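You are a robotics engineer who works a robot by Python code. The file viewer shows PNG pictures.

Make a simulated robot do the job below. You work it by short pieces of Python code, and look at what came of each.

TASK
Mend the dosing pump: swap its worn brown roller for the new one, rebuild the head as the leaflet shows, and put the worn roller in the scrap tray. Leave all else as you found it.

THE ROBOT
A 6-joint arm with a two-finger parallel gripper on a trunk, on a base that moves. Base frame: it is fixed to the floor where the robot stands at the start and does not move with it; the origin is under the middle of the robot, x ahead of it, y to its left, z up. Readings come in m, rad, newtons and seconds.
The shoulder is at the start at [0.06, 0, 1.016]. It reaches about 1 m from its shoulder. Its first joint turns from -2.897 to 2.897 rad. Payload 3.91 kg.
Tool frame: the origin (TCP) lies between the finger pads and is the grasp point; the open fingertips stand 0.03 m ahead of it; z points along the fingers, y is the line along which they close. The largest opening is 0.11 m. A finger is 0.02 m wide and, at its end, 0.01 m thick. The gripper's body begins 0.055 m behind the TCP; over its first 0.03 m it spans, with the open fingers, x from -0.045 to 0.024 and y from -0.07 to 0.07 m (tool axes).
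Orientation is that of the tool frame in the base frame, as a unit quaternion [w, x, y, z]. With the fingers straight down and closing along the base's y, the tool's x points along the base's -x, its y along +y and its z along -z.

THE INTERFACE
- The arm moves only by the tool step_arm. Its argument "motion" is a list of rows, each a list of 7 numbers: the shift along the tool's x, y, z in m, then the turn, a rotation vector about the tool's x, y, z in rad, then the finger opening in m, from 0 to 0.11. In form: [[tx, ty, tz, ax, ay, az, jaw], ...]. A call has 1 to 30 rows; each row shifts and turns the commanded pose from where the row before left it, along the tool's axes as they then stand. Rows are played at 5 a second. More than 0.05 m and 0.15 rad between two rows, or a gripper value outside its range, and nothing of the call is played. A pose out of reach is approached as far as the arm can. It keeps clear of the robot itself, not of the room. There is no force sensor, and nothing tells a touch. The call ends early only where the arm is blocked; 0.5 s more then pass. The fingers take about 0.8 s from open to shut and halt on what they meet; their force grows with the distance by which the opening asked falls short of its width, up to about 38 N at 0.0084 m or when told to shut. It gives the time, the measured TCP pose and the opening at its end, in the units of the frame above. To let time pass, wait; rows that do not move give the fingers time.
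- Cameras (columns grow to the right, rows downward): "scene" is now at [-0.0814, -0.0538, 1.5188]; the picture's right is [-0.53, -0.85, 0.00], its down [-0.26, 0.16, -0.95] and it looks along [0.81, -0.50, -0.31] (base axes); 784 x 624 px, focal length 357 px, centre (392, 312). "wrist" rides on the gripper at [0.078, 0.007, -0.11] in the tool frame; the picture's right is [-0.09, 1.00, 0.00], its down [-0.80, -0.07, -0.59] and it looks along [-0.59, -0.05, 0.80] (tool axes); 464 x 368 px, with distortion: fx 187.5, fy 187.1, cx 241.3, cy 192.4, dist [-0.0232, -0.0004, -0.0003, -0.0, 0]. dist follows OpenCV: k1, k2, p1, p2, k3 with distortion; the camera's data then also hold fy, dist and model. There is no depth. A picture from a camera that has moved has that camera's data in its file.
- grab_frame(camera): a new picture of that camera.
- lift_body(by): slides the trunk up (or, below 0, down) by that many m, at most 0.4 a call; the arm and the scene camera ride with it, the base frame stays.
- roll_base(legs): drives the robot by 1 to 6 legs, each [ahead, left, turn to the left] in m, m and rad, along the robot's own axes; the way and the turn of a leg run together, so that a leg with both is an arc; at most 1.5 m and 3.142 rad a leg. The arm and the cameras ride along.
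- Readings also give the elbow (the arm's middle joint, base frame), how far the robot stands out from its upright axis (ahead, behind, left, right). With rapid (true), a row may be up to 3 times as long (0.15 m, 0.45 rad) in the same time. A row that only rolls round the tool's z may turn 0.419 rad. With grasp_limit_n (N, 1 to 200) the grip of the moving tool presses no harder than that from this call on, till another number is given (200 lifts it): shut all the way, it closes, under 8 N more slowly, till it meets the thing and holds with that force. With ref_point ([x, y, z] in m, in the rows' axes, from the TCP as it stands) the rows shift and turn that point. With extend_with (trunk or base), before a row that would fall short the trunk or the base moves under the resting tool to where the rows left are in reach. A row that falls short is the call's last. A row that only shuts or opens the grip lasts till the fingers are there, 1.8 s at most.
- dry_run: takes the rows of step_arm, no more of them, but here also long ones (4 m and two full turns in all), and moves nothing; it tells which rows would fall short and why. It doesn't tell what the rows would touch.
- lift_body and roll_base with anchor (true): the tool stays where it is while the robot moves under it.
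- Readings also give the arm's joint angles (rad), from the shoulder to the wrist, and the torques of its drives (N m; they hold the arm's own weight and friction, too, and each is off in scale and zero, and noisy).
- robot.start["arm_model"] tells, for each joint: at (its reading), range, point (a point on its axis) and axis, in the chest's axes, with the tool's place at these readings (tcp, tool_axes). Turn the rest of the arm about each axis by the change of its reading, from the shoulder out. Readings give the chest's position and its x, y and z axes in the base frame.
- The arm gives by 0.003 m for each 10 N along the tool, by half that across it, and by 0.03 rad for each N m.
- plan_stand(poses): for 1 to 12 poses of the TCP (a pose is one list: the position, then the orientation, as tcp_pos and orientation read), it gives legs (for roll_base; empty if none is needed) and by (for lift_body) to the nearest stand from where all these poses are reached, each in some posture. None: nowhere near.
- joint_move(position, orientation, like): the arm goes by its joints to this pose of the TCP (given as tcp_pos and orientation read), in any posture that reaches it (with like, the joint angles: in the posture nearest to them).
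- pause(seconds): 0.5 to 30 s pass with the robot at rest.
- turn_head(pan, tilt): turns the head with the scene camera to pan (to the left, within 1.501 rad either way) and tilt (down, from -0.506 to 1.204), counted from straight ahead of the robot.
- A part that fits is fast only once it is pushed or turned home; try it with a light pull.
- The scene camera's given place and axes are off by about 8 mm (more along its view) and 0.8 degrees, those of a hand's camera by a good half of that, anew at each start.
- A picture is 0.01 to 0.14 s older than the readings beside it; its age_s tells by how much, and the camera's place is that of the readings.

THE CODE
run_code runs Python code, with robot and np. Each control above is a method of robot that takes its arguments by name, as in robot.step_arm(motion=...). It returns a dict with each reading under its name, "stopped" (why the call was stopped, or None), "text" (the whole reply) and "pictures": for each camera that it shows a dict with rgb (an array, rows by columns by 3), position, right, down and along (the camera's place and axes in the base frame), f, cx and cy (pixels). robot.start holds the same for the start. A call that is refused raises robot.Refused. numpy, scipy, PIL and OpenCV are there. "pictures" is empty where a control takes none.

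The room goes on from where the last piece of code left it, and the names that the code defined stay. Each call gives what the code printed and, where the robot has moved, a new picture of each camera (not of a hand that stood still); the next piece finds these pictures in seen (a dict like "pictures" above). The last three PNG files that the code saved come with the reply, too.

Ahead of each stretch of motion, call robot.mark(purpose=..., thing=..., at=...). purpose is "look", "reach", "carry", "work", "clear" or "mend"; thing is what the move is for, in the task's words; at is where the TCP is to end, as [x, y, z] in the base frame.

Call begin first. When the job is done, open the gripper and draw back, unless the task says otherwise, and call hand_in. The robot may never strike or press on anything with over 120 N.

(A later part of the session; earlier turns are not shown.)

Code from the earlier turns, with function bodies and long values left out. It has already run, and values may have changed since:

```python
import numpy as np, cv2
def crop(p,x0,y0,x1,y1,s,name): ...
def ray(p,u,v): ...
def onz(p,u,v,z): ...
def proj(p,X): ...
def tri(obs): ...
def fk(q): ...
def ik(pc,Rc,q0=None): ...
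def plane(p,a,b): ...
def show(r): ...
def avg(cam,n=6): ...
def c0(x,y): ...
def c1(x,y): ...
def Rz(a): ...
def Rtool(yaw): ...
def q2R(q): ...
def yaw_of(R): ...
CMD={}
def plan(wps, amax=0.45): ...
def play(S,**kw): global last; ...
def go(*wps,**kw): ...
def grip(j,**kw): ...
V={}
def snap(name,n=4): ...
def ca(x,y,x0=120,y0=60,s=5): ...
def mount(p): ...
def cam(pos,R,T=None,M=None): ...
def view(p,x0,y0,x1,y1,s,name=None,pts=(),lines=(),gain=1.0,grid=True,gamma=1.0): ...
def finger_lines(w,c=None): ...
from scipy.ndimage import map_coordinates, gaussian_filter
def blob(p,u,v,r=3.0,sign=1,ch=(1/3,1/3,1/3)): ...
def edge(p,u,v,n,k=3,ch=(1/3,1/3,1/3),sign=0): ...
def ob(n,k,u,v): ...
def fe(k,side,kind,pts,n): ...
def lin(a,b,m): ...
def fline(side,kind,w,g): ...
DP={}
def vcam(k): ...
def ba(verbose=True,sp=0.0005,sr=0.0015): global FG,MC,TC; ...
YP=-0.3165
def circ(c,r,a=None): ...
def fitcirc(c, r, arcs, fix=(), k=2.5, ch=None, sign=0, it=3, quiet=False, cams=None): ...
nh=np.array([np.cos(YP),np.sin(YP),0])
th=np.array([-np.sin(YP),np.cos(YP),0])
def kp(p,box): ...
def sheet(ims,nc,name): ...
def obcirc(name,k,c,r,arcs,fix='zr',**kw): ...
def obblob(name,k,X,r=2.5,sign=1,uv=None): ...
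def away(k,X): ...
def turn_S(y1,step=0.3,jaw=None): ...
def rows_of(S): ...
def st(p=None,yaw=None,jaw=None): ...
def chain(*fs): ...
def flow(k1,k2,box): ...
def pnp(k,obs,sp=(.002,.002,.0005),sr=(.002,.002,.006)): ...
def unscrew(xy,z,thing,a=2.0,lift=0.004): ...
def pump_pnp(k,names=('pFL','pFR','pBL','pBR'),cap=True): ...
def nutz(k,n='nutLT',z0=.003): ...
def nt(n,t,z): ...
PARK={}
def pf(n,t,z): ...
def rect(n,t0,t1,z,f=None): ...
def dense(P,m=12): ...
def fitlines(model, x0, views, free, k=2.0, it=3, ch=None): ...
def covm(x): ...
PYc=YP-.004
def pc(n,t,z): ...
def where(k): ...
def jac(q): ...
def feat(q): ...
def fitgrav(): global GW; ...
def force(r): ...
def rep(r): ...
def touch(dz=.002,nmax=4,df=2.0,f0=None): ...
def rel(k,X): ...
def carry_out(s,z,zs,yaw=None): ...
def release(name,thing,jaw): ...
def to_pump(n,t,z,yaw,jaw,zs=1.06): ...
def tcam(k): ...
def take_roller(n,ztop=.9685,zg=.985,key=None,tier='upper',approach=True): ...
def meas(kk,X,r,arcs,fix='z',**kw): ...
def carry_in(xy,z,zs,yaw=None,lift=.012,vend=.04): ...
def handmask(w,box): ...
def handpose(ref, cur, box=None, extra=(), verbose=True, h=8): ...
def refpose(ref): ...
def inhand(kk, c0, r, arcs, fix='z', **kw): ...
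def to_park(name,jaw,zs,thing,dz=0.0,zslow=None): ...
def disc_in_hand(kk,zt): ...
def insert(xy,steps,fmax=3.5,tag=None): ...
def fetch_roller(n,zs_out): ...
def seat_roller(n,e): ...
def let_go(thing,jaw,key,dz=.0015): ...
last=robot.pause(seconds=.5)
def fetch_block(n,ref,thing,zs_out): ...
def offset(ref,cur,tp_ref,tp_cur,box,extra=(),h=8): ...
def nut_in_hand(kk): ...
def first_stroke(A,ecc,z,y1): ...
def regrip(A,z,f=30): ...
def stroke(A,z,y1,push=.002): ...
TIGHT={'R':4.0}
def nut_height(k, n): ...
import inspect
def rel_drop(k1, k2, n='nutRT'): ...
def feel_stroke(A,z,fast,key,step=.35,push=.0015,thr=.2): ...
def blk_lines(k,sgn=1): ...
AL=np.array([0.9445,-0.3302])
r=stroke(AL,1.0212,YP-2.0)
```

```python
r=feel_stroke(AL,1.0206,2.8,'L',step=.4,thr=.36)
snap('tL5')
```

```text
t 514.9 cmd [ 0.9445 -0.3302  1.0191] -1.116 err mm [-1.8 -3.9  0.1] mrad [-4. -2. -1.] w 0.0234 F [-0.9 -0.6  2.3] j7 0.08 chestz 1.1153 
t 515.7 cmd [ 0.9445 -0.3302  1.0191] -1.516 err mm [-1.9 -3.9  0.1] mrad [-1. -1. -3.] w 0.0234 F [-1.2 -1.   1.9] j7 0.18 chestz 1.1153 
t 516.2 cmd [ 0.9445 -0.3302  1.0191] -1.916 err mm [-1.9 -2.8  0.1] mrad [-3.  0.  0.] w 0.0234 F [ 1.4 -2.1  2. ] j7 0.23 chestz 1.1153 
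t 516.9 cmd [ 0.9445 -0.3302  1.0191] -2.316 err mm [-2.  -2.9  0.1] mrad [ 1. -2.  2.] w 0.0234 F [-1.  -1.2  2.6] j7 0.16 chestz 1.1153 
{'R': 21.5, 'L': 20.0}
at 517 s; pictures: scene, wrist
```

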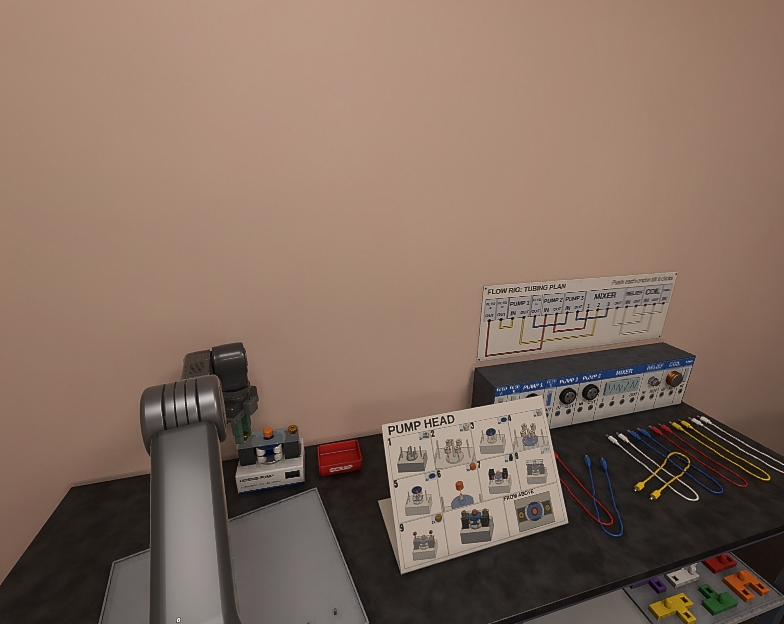

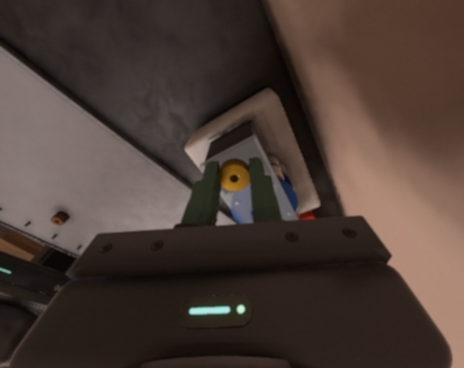

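```python
play(chain(lambda:st([*CMD['p'][:2],1.0204]),lambda:st(jaw=.036),lambda:turn_S(YP+.4,.4)));grip(0.0,grasp_limit_n=36)
y0=CMD['yaw'];n=0
for i in range(7):
    r=play(st([*AL,1.0193],yaw=CMD['yaw']-.3))
    n=n+1 if r['joint torques'][6]>.42 else 0
    if n>=2: break
TIGHT['L']+=y0-CMD['yaw'];print(TIGHT)
snap('tL6')
```

```text
t 519.5 cmd [ 0.9445 -0.3302  1.0204] 0.083 err mm [-1.9 -2.8 -0.8] mrad [ 4. -6.  5.] w 0.0361 F [ 0.  -0.5  0.2] j7 0.07 chestz 1.1153 
t 520.2 cmd [ 0.9445 -0.3302  1.0204] 0.083 err mm [-2.3 -2.8 -0.7] mrad [ 4. -2. -5.] w 0.0233 F [ 0.1 -1.7  0.1] j7 0.01 chestz 1.1153 
t 520.9 cmd [ 0.9445 -0.3302  1.0193] -0.217 err mm [-2.  -2.7  0.3] mrad [ 2. -2.  4.] w 0.023 F [-1.7 -1.   3.1] j7 0.2 chestz 1.1153 
t 521.7 cmd [ 0.9445 -0.3302  1.0193] -0.517 err mm [-1.9 -2.6  0.3] mrad [-2. -1.  5.] w 0.023 F [ 0.8 -2.1  3.2] j7 0.31 chestz 1.1153 
t 522.2 cmd [ 0.9445 -0.3302  1.0193] -0.817 err mm [-1.9 -2.6  0.3] mrad [0. 0. 6.] w 0.023 F [ 0.9 -2.6  1.8] j7 0.32 chestz 1.1153 
t 522.8 cmd [ 0.9445 -0.3302  1.0193] -1.117 err mm [-1.9 -2.5  0.2] mrad [-1. -2.  7.] w 0.023 F [ 1.5 -2.4  1.8] j7 0.33 chestz 1.1153 
t 523.4 cmd [ 0.9445 -0.3302  1.0193] -1.417 err mm [-1.9 -2.5  0.2] mrad [-3. -3. 13.] w 0.023 F [ 0.  -1.   1.6] j7 0.47 chestz 1.1153 
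t 524.0 cmd [ 0.9445 -0.3302  1.0193] -1.717 err mm [-1.9 -2.4  0.2] mrad [-2. -1. 14.] w 0.023 F [ 1.7 -1.7  3.6] j7 0.46 chestz 1.1153 
{'R': 21.5, 'L': 21.8}
at 524 s; pictures: scene, wrist
```

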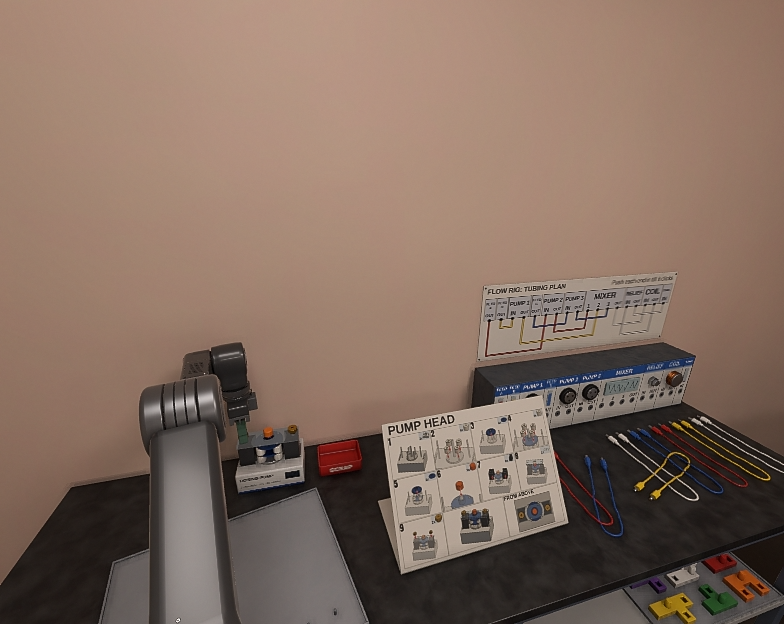

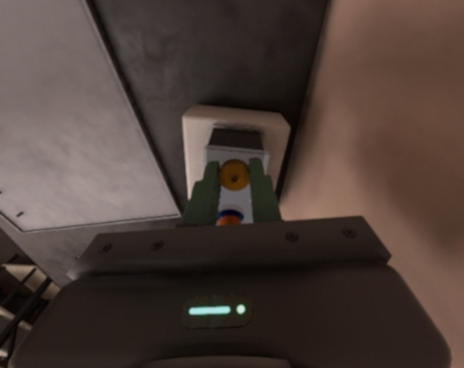

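```python
sc=avg('scene')
sheet([view(V['tR6'],60,0,230,135,5,gain=1.5),view(V['tR6b'],60,5,230,150,5,gain=1.5),view(sc,300,420,385,490,10,gain=1.4)],2,'a.png')
```

```text
at 524 s; pictures: a.png
```

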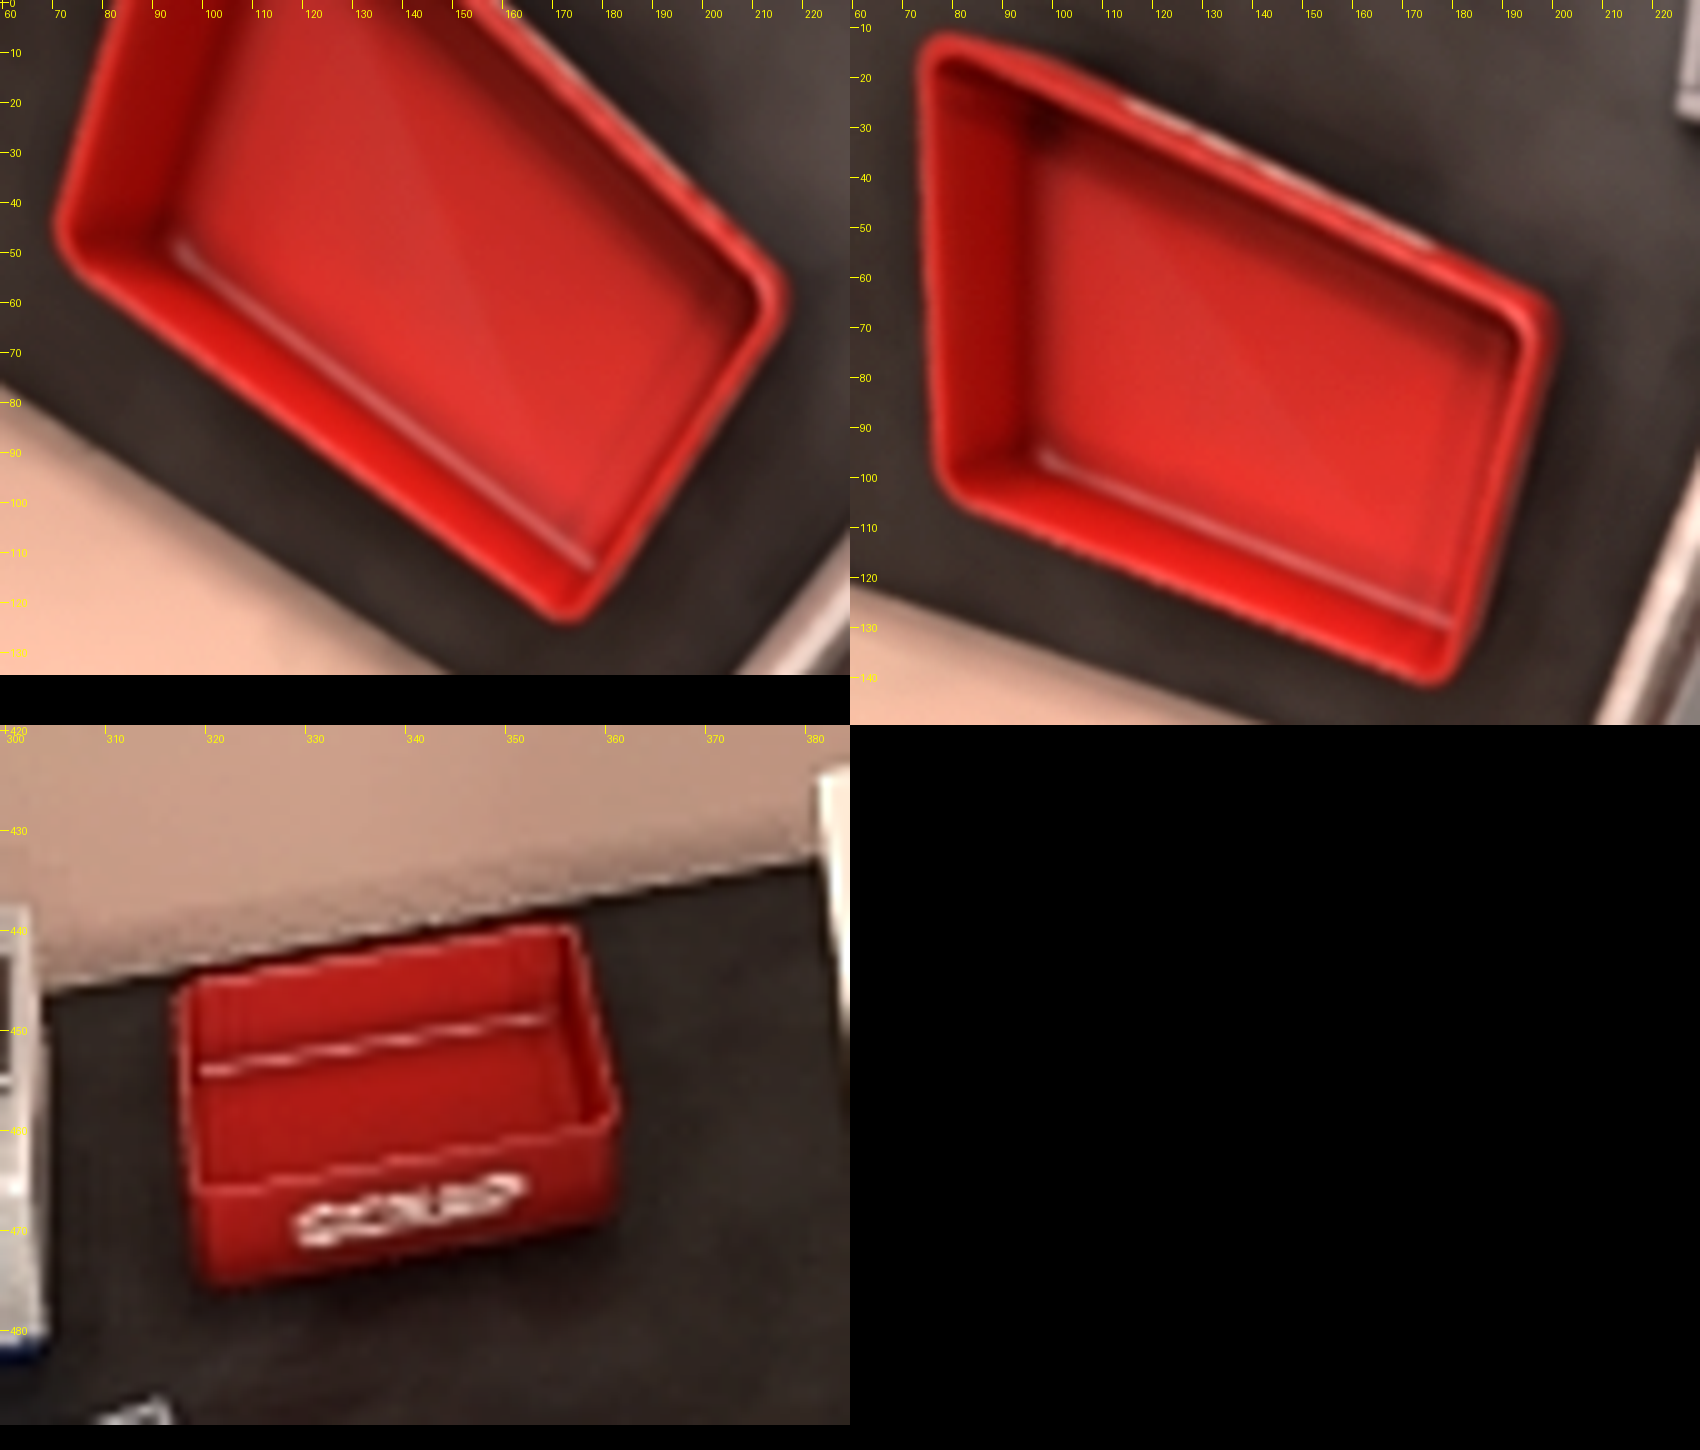

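```python
def tri2(obs):
    A=np.zeros((3,3));b=np.zeros(3)
    for c,(u,v) in obs:
        o,d=ray(c,u,v);d=d/np.linalg.norm(d);M=np.eye(3)-np.outer(d,d);A+=M;b+=M@o
    return np.linalg.solve(A,b)
C0=pc(0,0,0)
ntz=lambda P:np.round(np.r_[(P-C0)@nh,(P-C0)@th,P[2]],4)
c1,c2=tcam('tR6'),tcam('tR6b')
cor={'BL':[(c1,(172.5,122)),(c2,(177,140)),(sc,(317.5,446))],'FL':[(c1,(214,59)),(c2,(195,68)),(sc,(319,465.8))],'BR':[(c1,(72,47)),(c2,(79,103)),(sc,(356.5,440))],'FR':[(c2,(76,14)),(sc,(361,459))]}
for n,o in cor.items():
    P=tri2(o);print(n,np.round(P,4),ntz(P),[ntz(onz(c,*q,.895)) for c,q in o])
for n,o in {'fBL':[(c1,(178,113)),(c2,(179.5,129.5)),(sc,(319.5,454))],'fBR':[(c1,(95,49)),(c2,(97.5,95.5)),(sc,(354.5,448.6))]}.items():
    print(n,ntz(tri2(o)),ntz(tri2(o[:2])))
print(PARK['worn'],V['park_worn']['mp'],ntz(PARK['worn']['p']))
```

```text
BL [ 0.9069 -0.516   0.9322] [ 0.0232 -0.124   0.9322] [array([ 0.0404, -0.1277,  0.895 ]), array([ 0.0401, -0.1271,  0.895 ]), array([ 0.072 , -0.1254,  0.895 ])]
FL [ 0.8405 -0.4952  0.9229] [-0.0464 -0.1248  0.9229] [array([-0.0428, -0.1274,  0.895 ]), array([-0.0444, -0.1277,  0.895 ]), array([-0.0134, -0.1256,  0.895 ])]
BR [ 0.8837 -0.6235  0.9152] [ 0.0345 -0.2334  0.9152] [array([ 0.0404, -0.2404,  0.895 ]), array([ 0.0415, -0.2408,  0.895 ]), array([ 0.0714, -0.2441,  0.895 ])]
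FR [ 0.8103 -0.6022  0.9129] [-0.0419 -0.2359  0.9129] [array([-0.0422, -0.2404,  0.895 ]), array([-0.0148, -0.2442,  0.895 ])]
fBL [ 0.0228 -0.1276  0.9041] [ 0.0312 -0.129   0.8829]
fBR [ 0.029  -0.2266  0.8926] [ 0.0347 -0.2328  0.8733]
{'p': array([ 0.5923, -0.196 ,  0.8992]), 'yaw': -0.3205} [ 0.5906 -0.1975  0.898 ] [-0.3755  0.0822  0.8992]
at 524 s; pictures: none, as the robot has not moved
```

```python
for q,z in [((378,500),.863),((401,573),.863),((381,423),1.05),((381,423),1.08),((316,489),.868),((473,368),1.0),((478,395),.93)]:
    P=onz(sc,*q,z);print(q,np.round(P,3),ntz(P))
TR=pc(-.001,-.186,.900);print(TR)
keep=dict(CMD)
S=plan([dict(p=[*CMD['p'][:2],1.06],v=.5),dict(p=PARK['worn']['p']+[0,0,.06],yaw=PYc,v=.6),dict(p=PARK['worn']['p'],v=.5),dict(p=PARK['worn']['p']+[0,0,.1],v=.5),dict(p=TR+[0,0,.1],v=.6),dict(p=TR,v=.5)],amax=3)
print(len(S));print(robot.dry_run(motion=rows_of(S[:30]))['text'])
```

```text
(378, 500) [ 0.709 -0.603  0.863] [-0.1382 -0.268   0.863 ]
(401, 573) [ 0.52  -0.55   0.863] [-0.3344 -0.2764  0.863 ]
(381, 423) [ 0.762 -0.645  1.05 ] [-0.0748 -0.2915  1.05  ]
(381, 423) [ 0.725 -0.624  1.08 ] [-0.116  -0.2828  1.08  ]
(316, 489) [ 0.824 -0.478  0.868] [-0.0676 -0.1132  0.868 ]
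(473, 368) [ 0.932 -1.144  1.   ] [ 0.2426 -0.7127  1.    ]
(478, 395) [ 0.865 -1.11   0.93 ] [ 0.1685 -0.7015  0.93  ]
[ 0.864  -0.5672  0.9   ]
16
every row is in reach
at 524 s; pictures: scene, wrist
```

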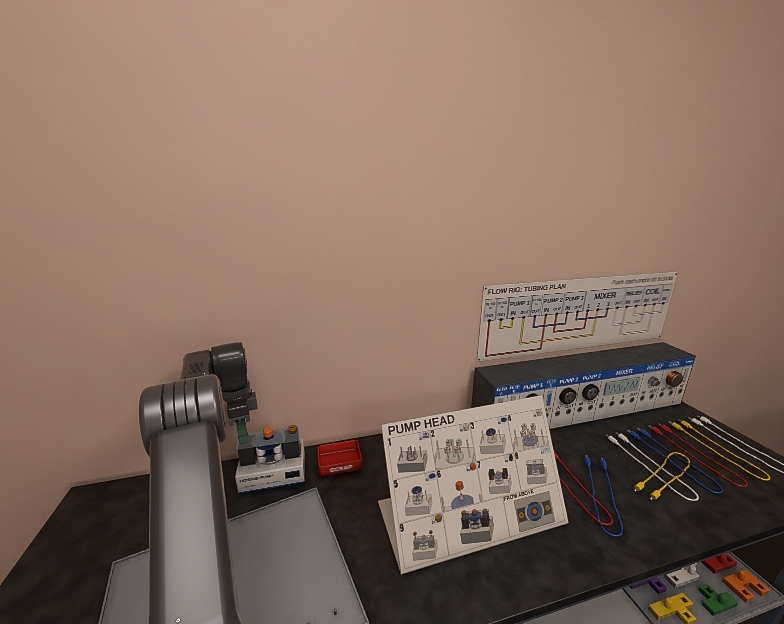

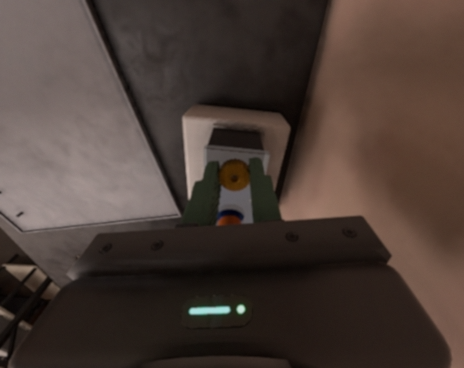

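```python
let_go('left brass nut',.038,'nutL',dz=.0012)
PARK['worn']['p0']=PARK['worn']['p'].copy();PARK['worn']['p']=PARK['worn']['p0']+[0.0003,0.001,0]
to_park('worn',.036,1.06,'worn brown roller',dz=.0005)
snap('re_worn')
sheet([view(V[k],180,120,290,220,6,gain=1.4) for k in ['park_worn','re_worn']],2,'a.png')
print(flow('park_worn','re_worn',(220,158,248,194)))
```

```text
t 524.7 cmd [ 0.9445 -0.3302  1.0205] -1.717 err mm [-0.2 -3.3 -2. ] mrad [-2. -4.  3.] w 0.0382 F [ 0.2 -0.2  0. ] j7 0.15 chestz 1.1152 
t 530.1 cmd [ 0.5926 -0.195   0.8997] -0.321 err mm [-0.3 -3.  -3.8] mrad [-3. -6. -1.] w 0.0363 F [ 1.  -3.8 -2.9] j7 0.06 chestz 1.115 
[0.1374 0.0687]
at 530 s; pictures: scene, wrist, a.png
```

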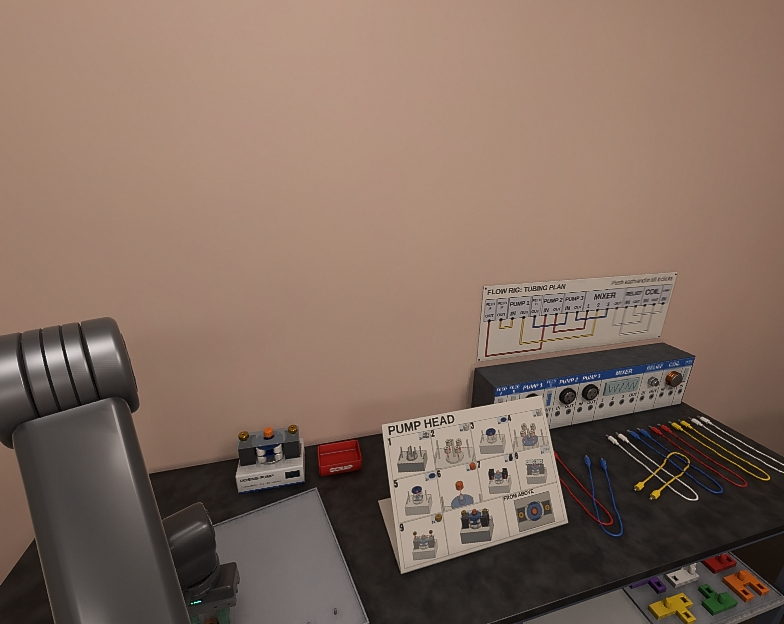

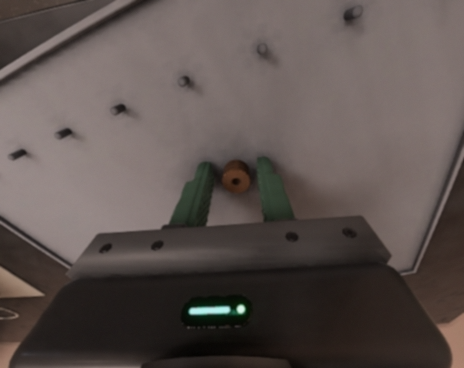

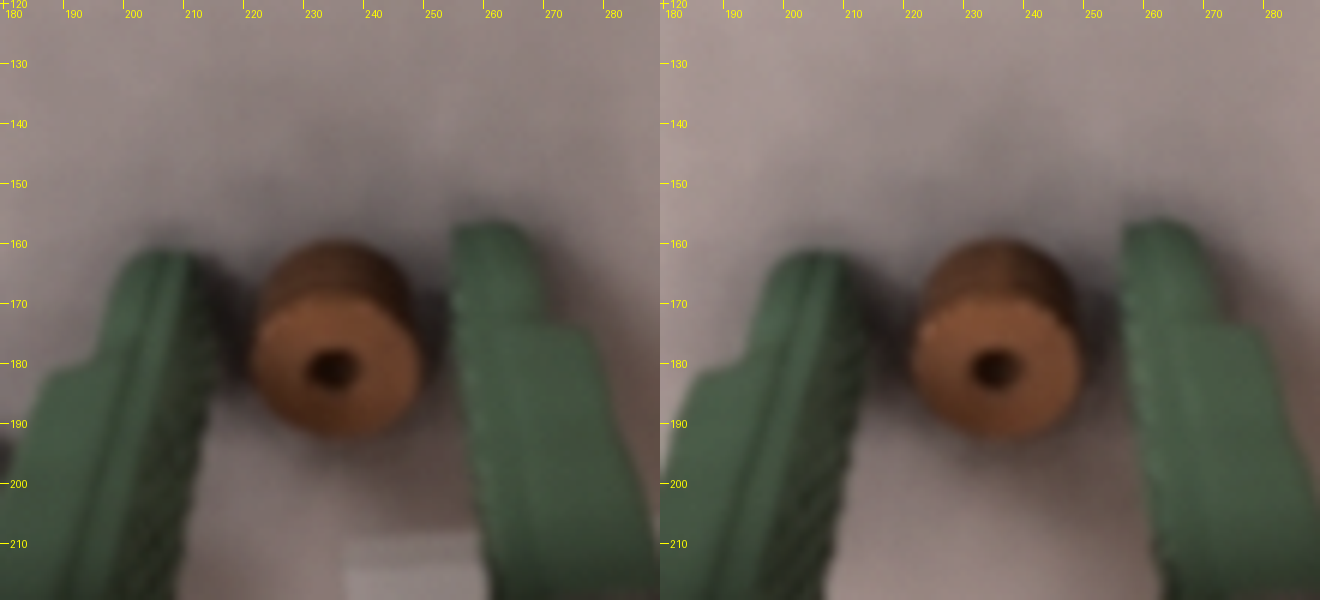

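```python
sc=avg('scene',8) if 'n' in inspect.signature(avg).parameters else avg('scene')
V['S_done']=sc
grip(0.0,grasp_limit_n=20);snap('held_worn');F0=force(last)
TR=pc(-.001,-.185,.900)
robot.mark(purpose='carry',thing='worn brown roller',at=TR.tolist())
p0=CMD['p'].copy()
go(dict(p=p0+[0,0,.012],v=.06),dict(p=p0+[0,0,.085],v=.18,r=.04),dict(p=pc(-.13,-.11,.995),v=.25,r=.08),dict(p=[*TR[:2],.99],v=.2,r=.03),dict(p=[*TR[:2],.945],v=.1))
snap('over_tray');c=tcam('over_tray')
L=[[tuple(proj(c,pc(n,t,.895))) for n,t in [(.041,-.1275),(-.043,-.1275),(-.043,-.2405),(.041,-.2405),(.041,-.1275)]]]
sheet([view(V['over_tray'],130,90,340,240,4,gain=1.4,lines=L,pts=[proj(c,[*TR[:2],.866])]),view(sc,225,410,325,500,7,gain=1.3)],2,'a.png')
view(sc,375,388,575,580,6,name='b.png',gain=1.3,grid=False)
```

```text
t 531.5 cmd [ 0.5926 -0.195   0.8997] -0.321 err mm [-0.2 -3.1 -3.7] mrad [ 1. -4. -1.] w 0.0196 F [ 0.8 -2.3 -2.1] j7 0.05 chestz 1.115 
t 536.1 cmd [ 0.8643 -0.5663  0.945 ] -0.321 err mm [-1.1 -4.4 -1.2] mrad [ 3. -5. -1.] w 0.0196 F [ 0.   0.2 -0.3] j7 0.06 chestz 1.1151
at 536 s; pictures: scene, wrist, a.png, b.png
```

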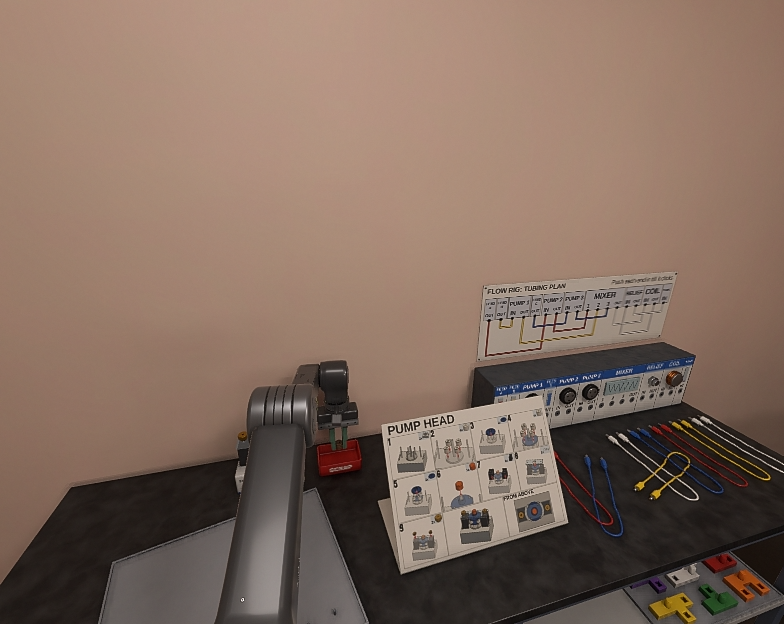

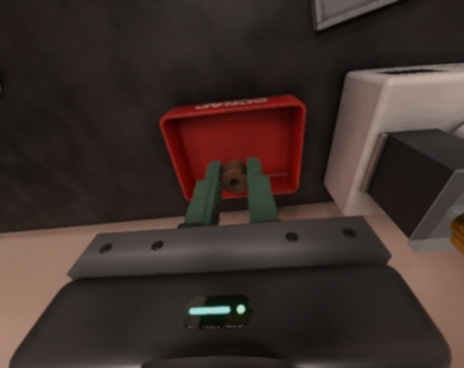

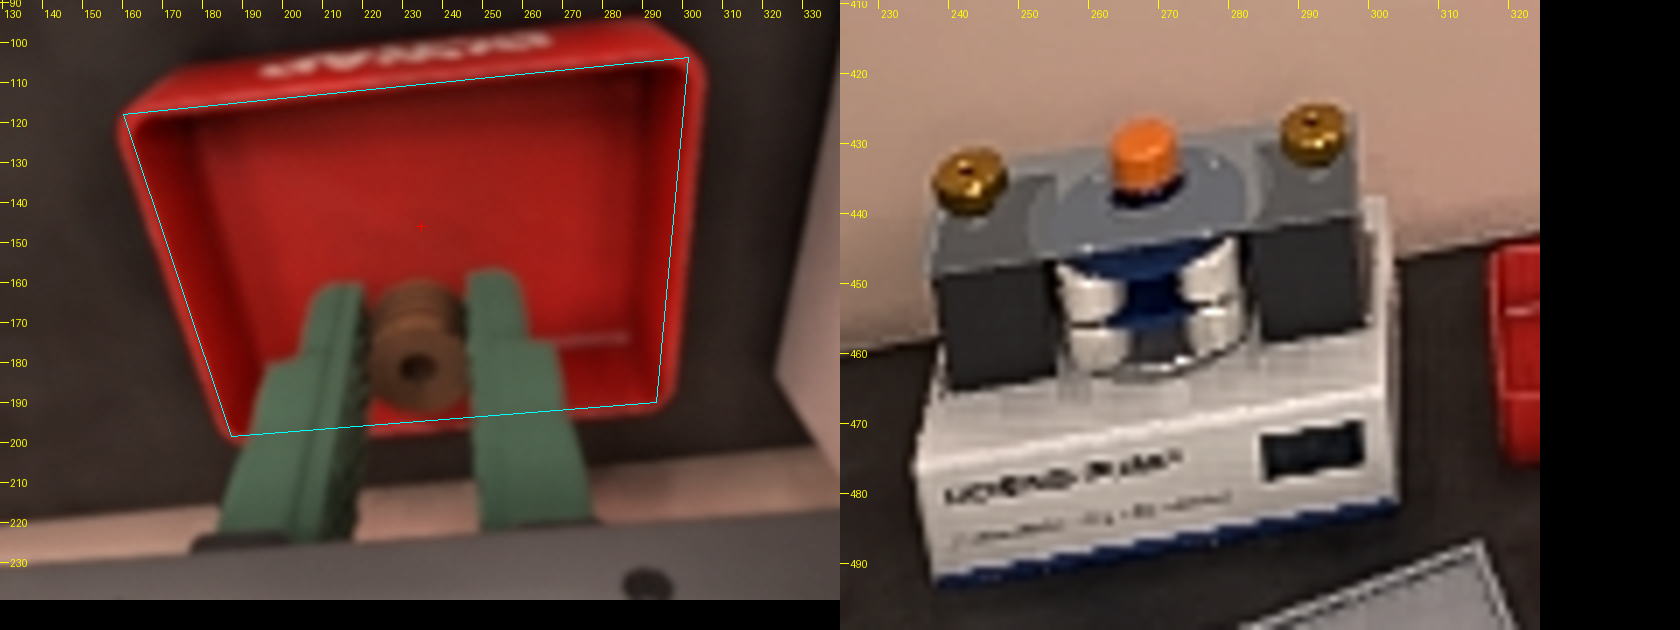

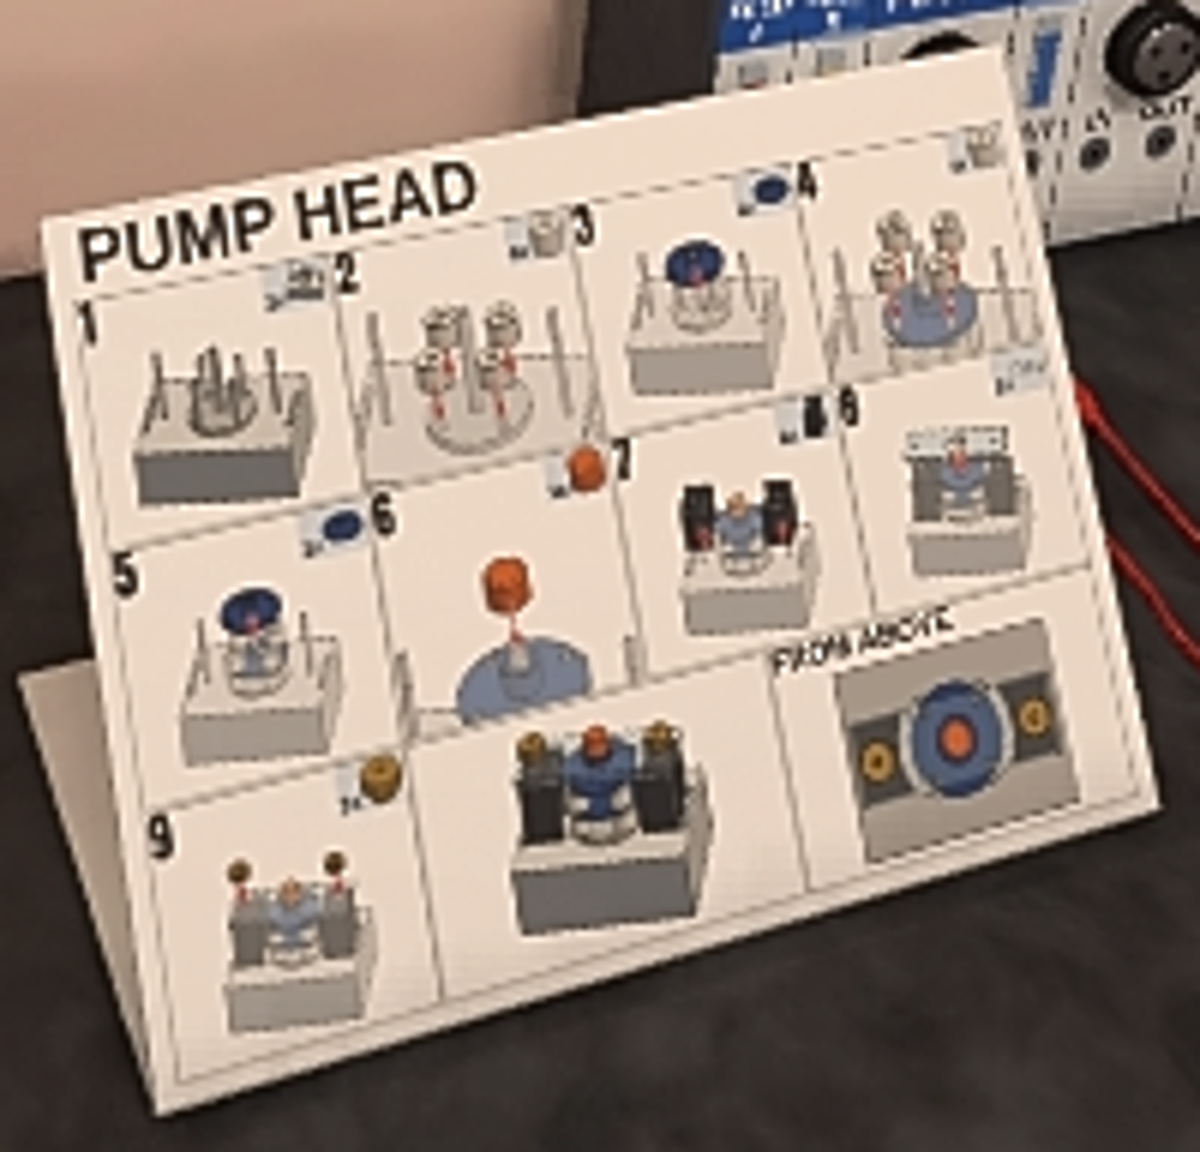

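```python
r=go(dict(p=[*TR[:2],.912],v=.08),dict(p=[*TR[:2],.901],v=.02))
for z in [.8985,.8965]:
    if force(r)[2]>1.3: break
    r=go(dict(p=[*TR[:2],z],v=.015))
snap('in_tray')
```

```text
t 537.6 cmd [ 0.8643 -0.5663  0.901 ] -0.321 err mm [-1.4 -3.8 -3.1] mrad [ 3. -5. -1.] w 0.0196 F [0.  0.1 0.1] j7 0.03 chestz 1.1151 
t 538.4 cmd [ 0.8643 -0.5663  0.8985] -0.321 err mm [-1.5 -2.8 -3.3] mrad [ 3. -5. -1.] w 0.0196 F [ 0.4 -0.  -0.2] j7 0.03 chestz 1.1151 
t 538.9 cmd [ 0.8643 -0.5663  0.8965] -0.321 err mm [-1.1 -3.6 -2.1] mrad [ 3. -5. -1.] w 0.0196 F [0.4 0.4 0.3] j7 0.0 chestz 1.1151
at 539 s; pictures: scene, wrist
```

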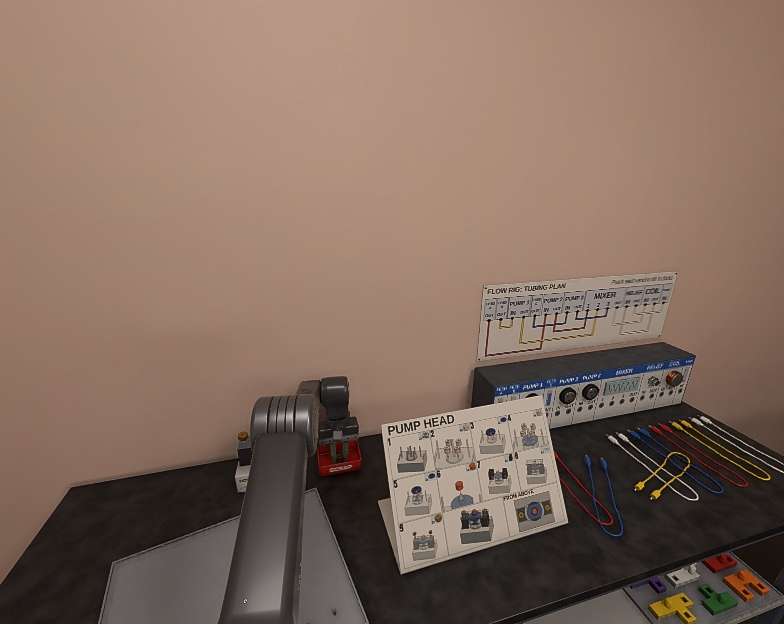

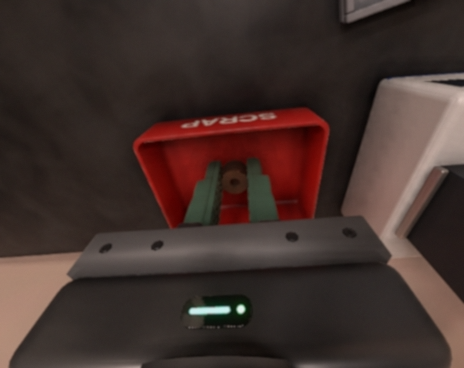

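```python
r=go(dict(p=[*TR[:2],.8945],v=.015))
END=pc(-.17,-.06,1.12)
robot.mark(purpose='clear',thing='worn brown roller',at=END.tolist())
grip(.042);snap('rel_worn')
go(dict(p=[*TR[:2],.93],v=.1),dict(p=[*TR[:2],1.05],v=.2,r=.05),dict(p=END,jaw=.08,v=.22))
snap('final',8);sc=avg('scene');V['S_final']=sc
sheet([view(V['rel_worn'],170,120,300,225,5,gain=1.5),view(sc,225,410,375,500,6,gain=1.3)],2,'a.png')
```

```text
t 539.3 cmd [ 0.8643 -0.5663  0.8945] -0.321 err mm [-0.2 -2.8  0.3] mrad [ 1. -4. -1.] w 0.0196 F [-1.2 -0.3  3.4] j7 0.11 chestz 1.1152 
t 540.1 cmd [ 0.8643 -0.5663  0.8945] -0.321 err mm [-1.5 -4.1 -0.7] mrad [-1. -4. -1.] w 0.0417 F [ 0.4 -0.9  3. ] j7 0.08 chestz 1.1151 
t 543.3 cmd [ 0.7433 -0.3944  1.12  ] -0.321 err mm [-2.4 -2.2 -2.3] mrad [ 2. -2. -3.] w 0.0824 F [0.1 0.  0.7] j7 0.15 chestz 1.115
at 543 s; pictures: scene, wrist, a.png
```

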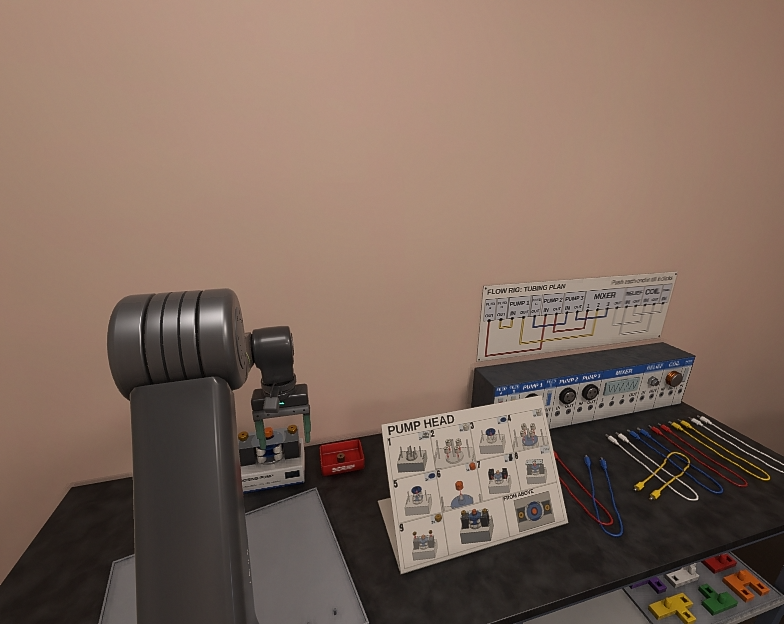

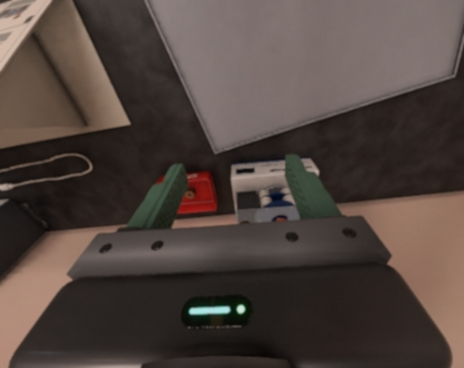

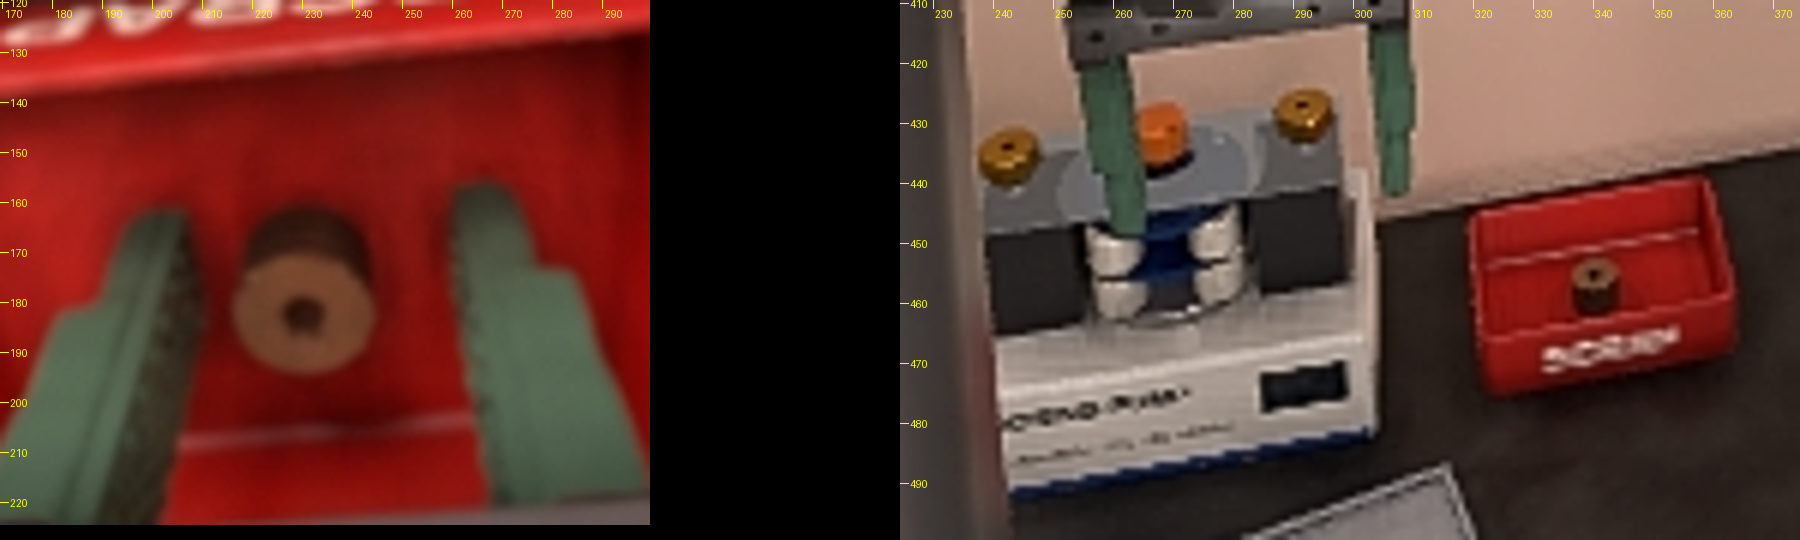

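```python
def scflow(a,b,box):
    x0,y0,x1,y1=box;A,B=[cv2.resize(gaussian_filter(p['rgb'].astype(np.float32).mean(2),.6)[y0-m:y1+m,x0-m:x1+m],None,fx=8,fy=8,interpolation=cv2.INTER_CUBIC) for p,m in((a,0),(b,8))]
    m=cv2.matchTemplate(B,A,cv2.TM_CCOEFF_NORMED);j,i=np.unravel_index(m.argmax(),m.shape);return (i/8-8,j/8-8,round(float(m.max()),2))
print('tray',scflow(V['S_done'],V['S_final'],(314,462,366,480)),'pump',scflow(V['S_done'],V['S_final'],(280,462,308,488)),'leaflet',scflow(V['S_done'],V['S_final'],(385,410,470,450)))
early=[k for k in V if V[k]['rgb'].shape[0]>500];print(early)
sheet([view(V[k],215,400,375,505,5,gain=1.3) for k in early[:2]+['S_done','S_final']],2,'a.png')
```

```text
tray (np.float64(2.25), np.float64(-0.25), 0.97) pump (np.float64(0.0), np.float64(0.125), 0.99) leaflet (np.float64(-0.25), np.float64(0.0), 0.99)
['S3', 'S4', 'S5', 'S6', 'Sf4', 'Sg4', 'Sh0', 'Sh4', 'Si4', 'Sj0', 'Sw', 'Sall', 'S_done', 'S_final']
at 543 s; pictures: a.png
```

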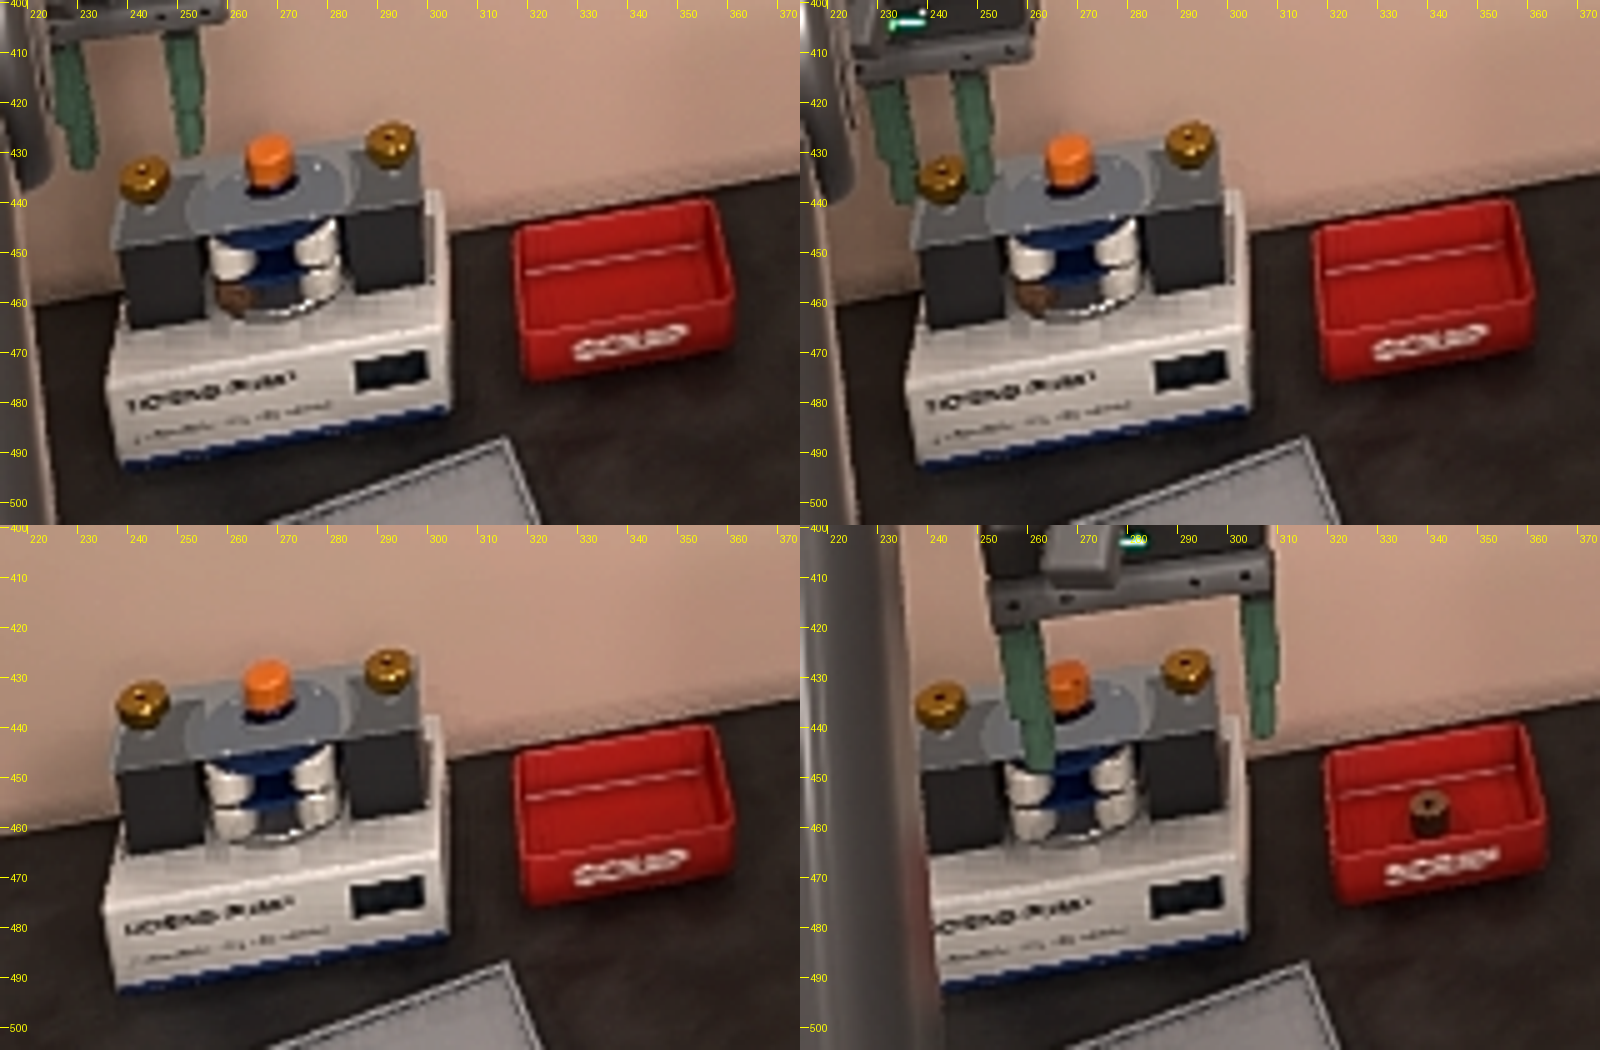

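Request:
hand_in()

```text
Handed in.
```

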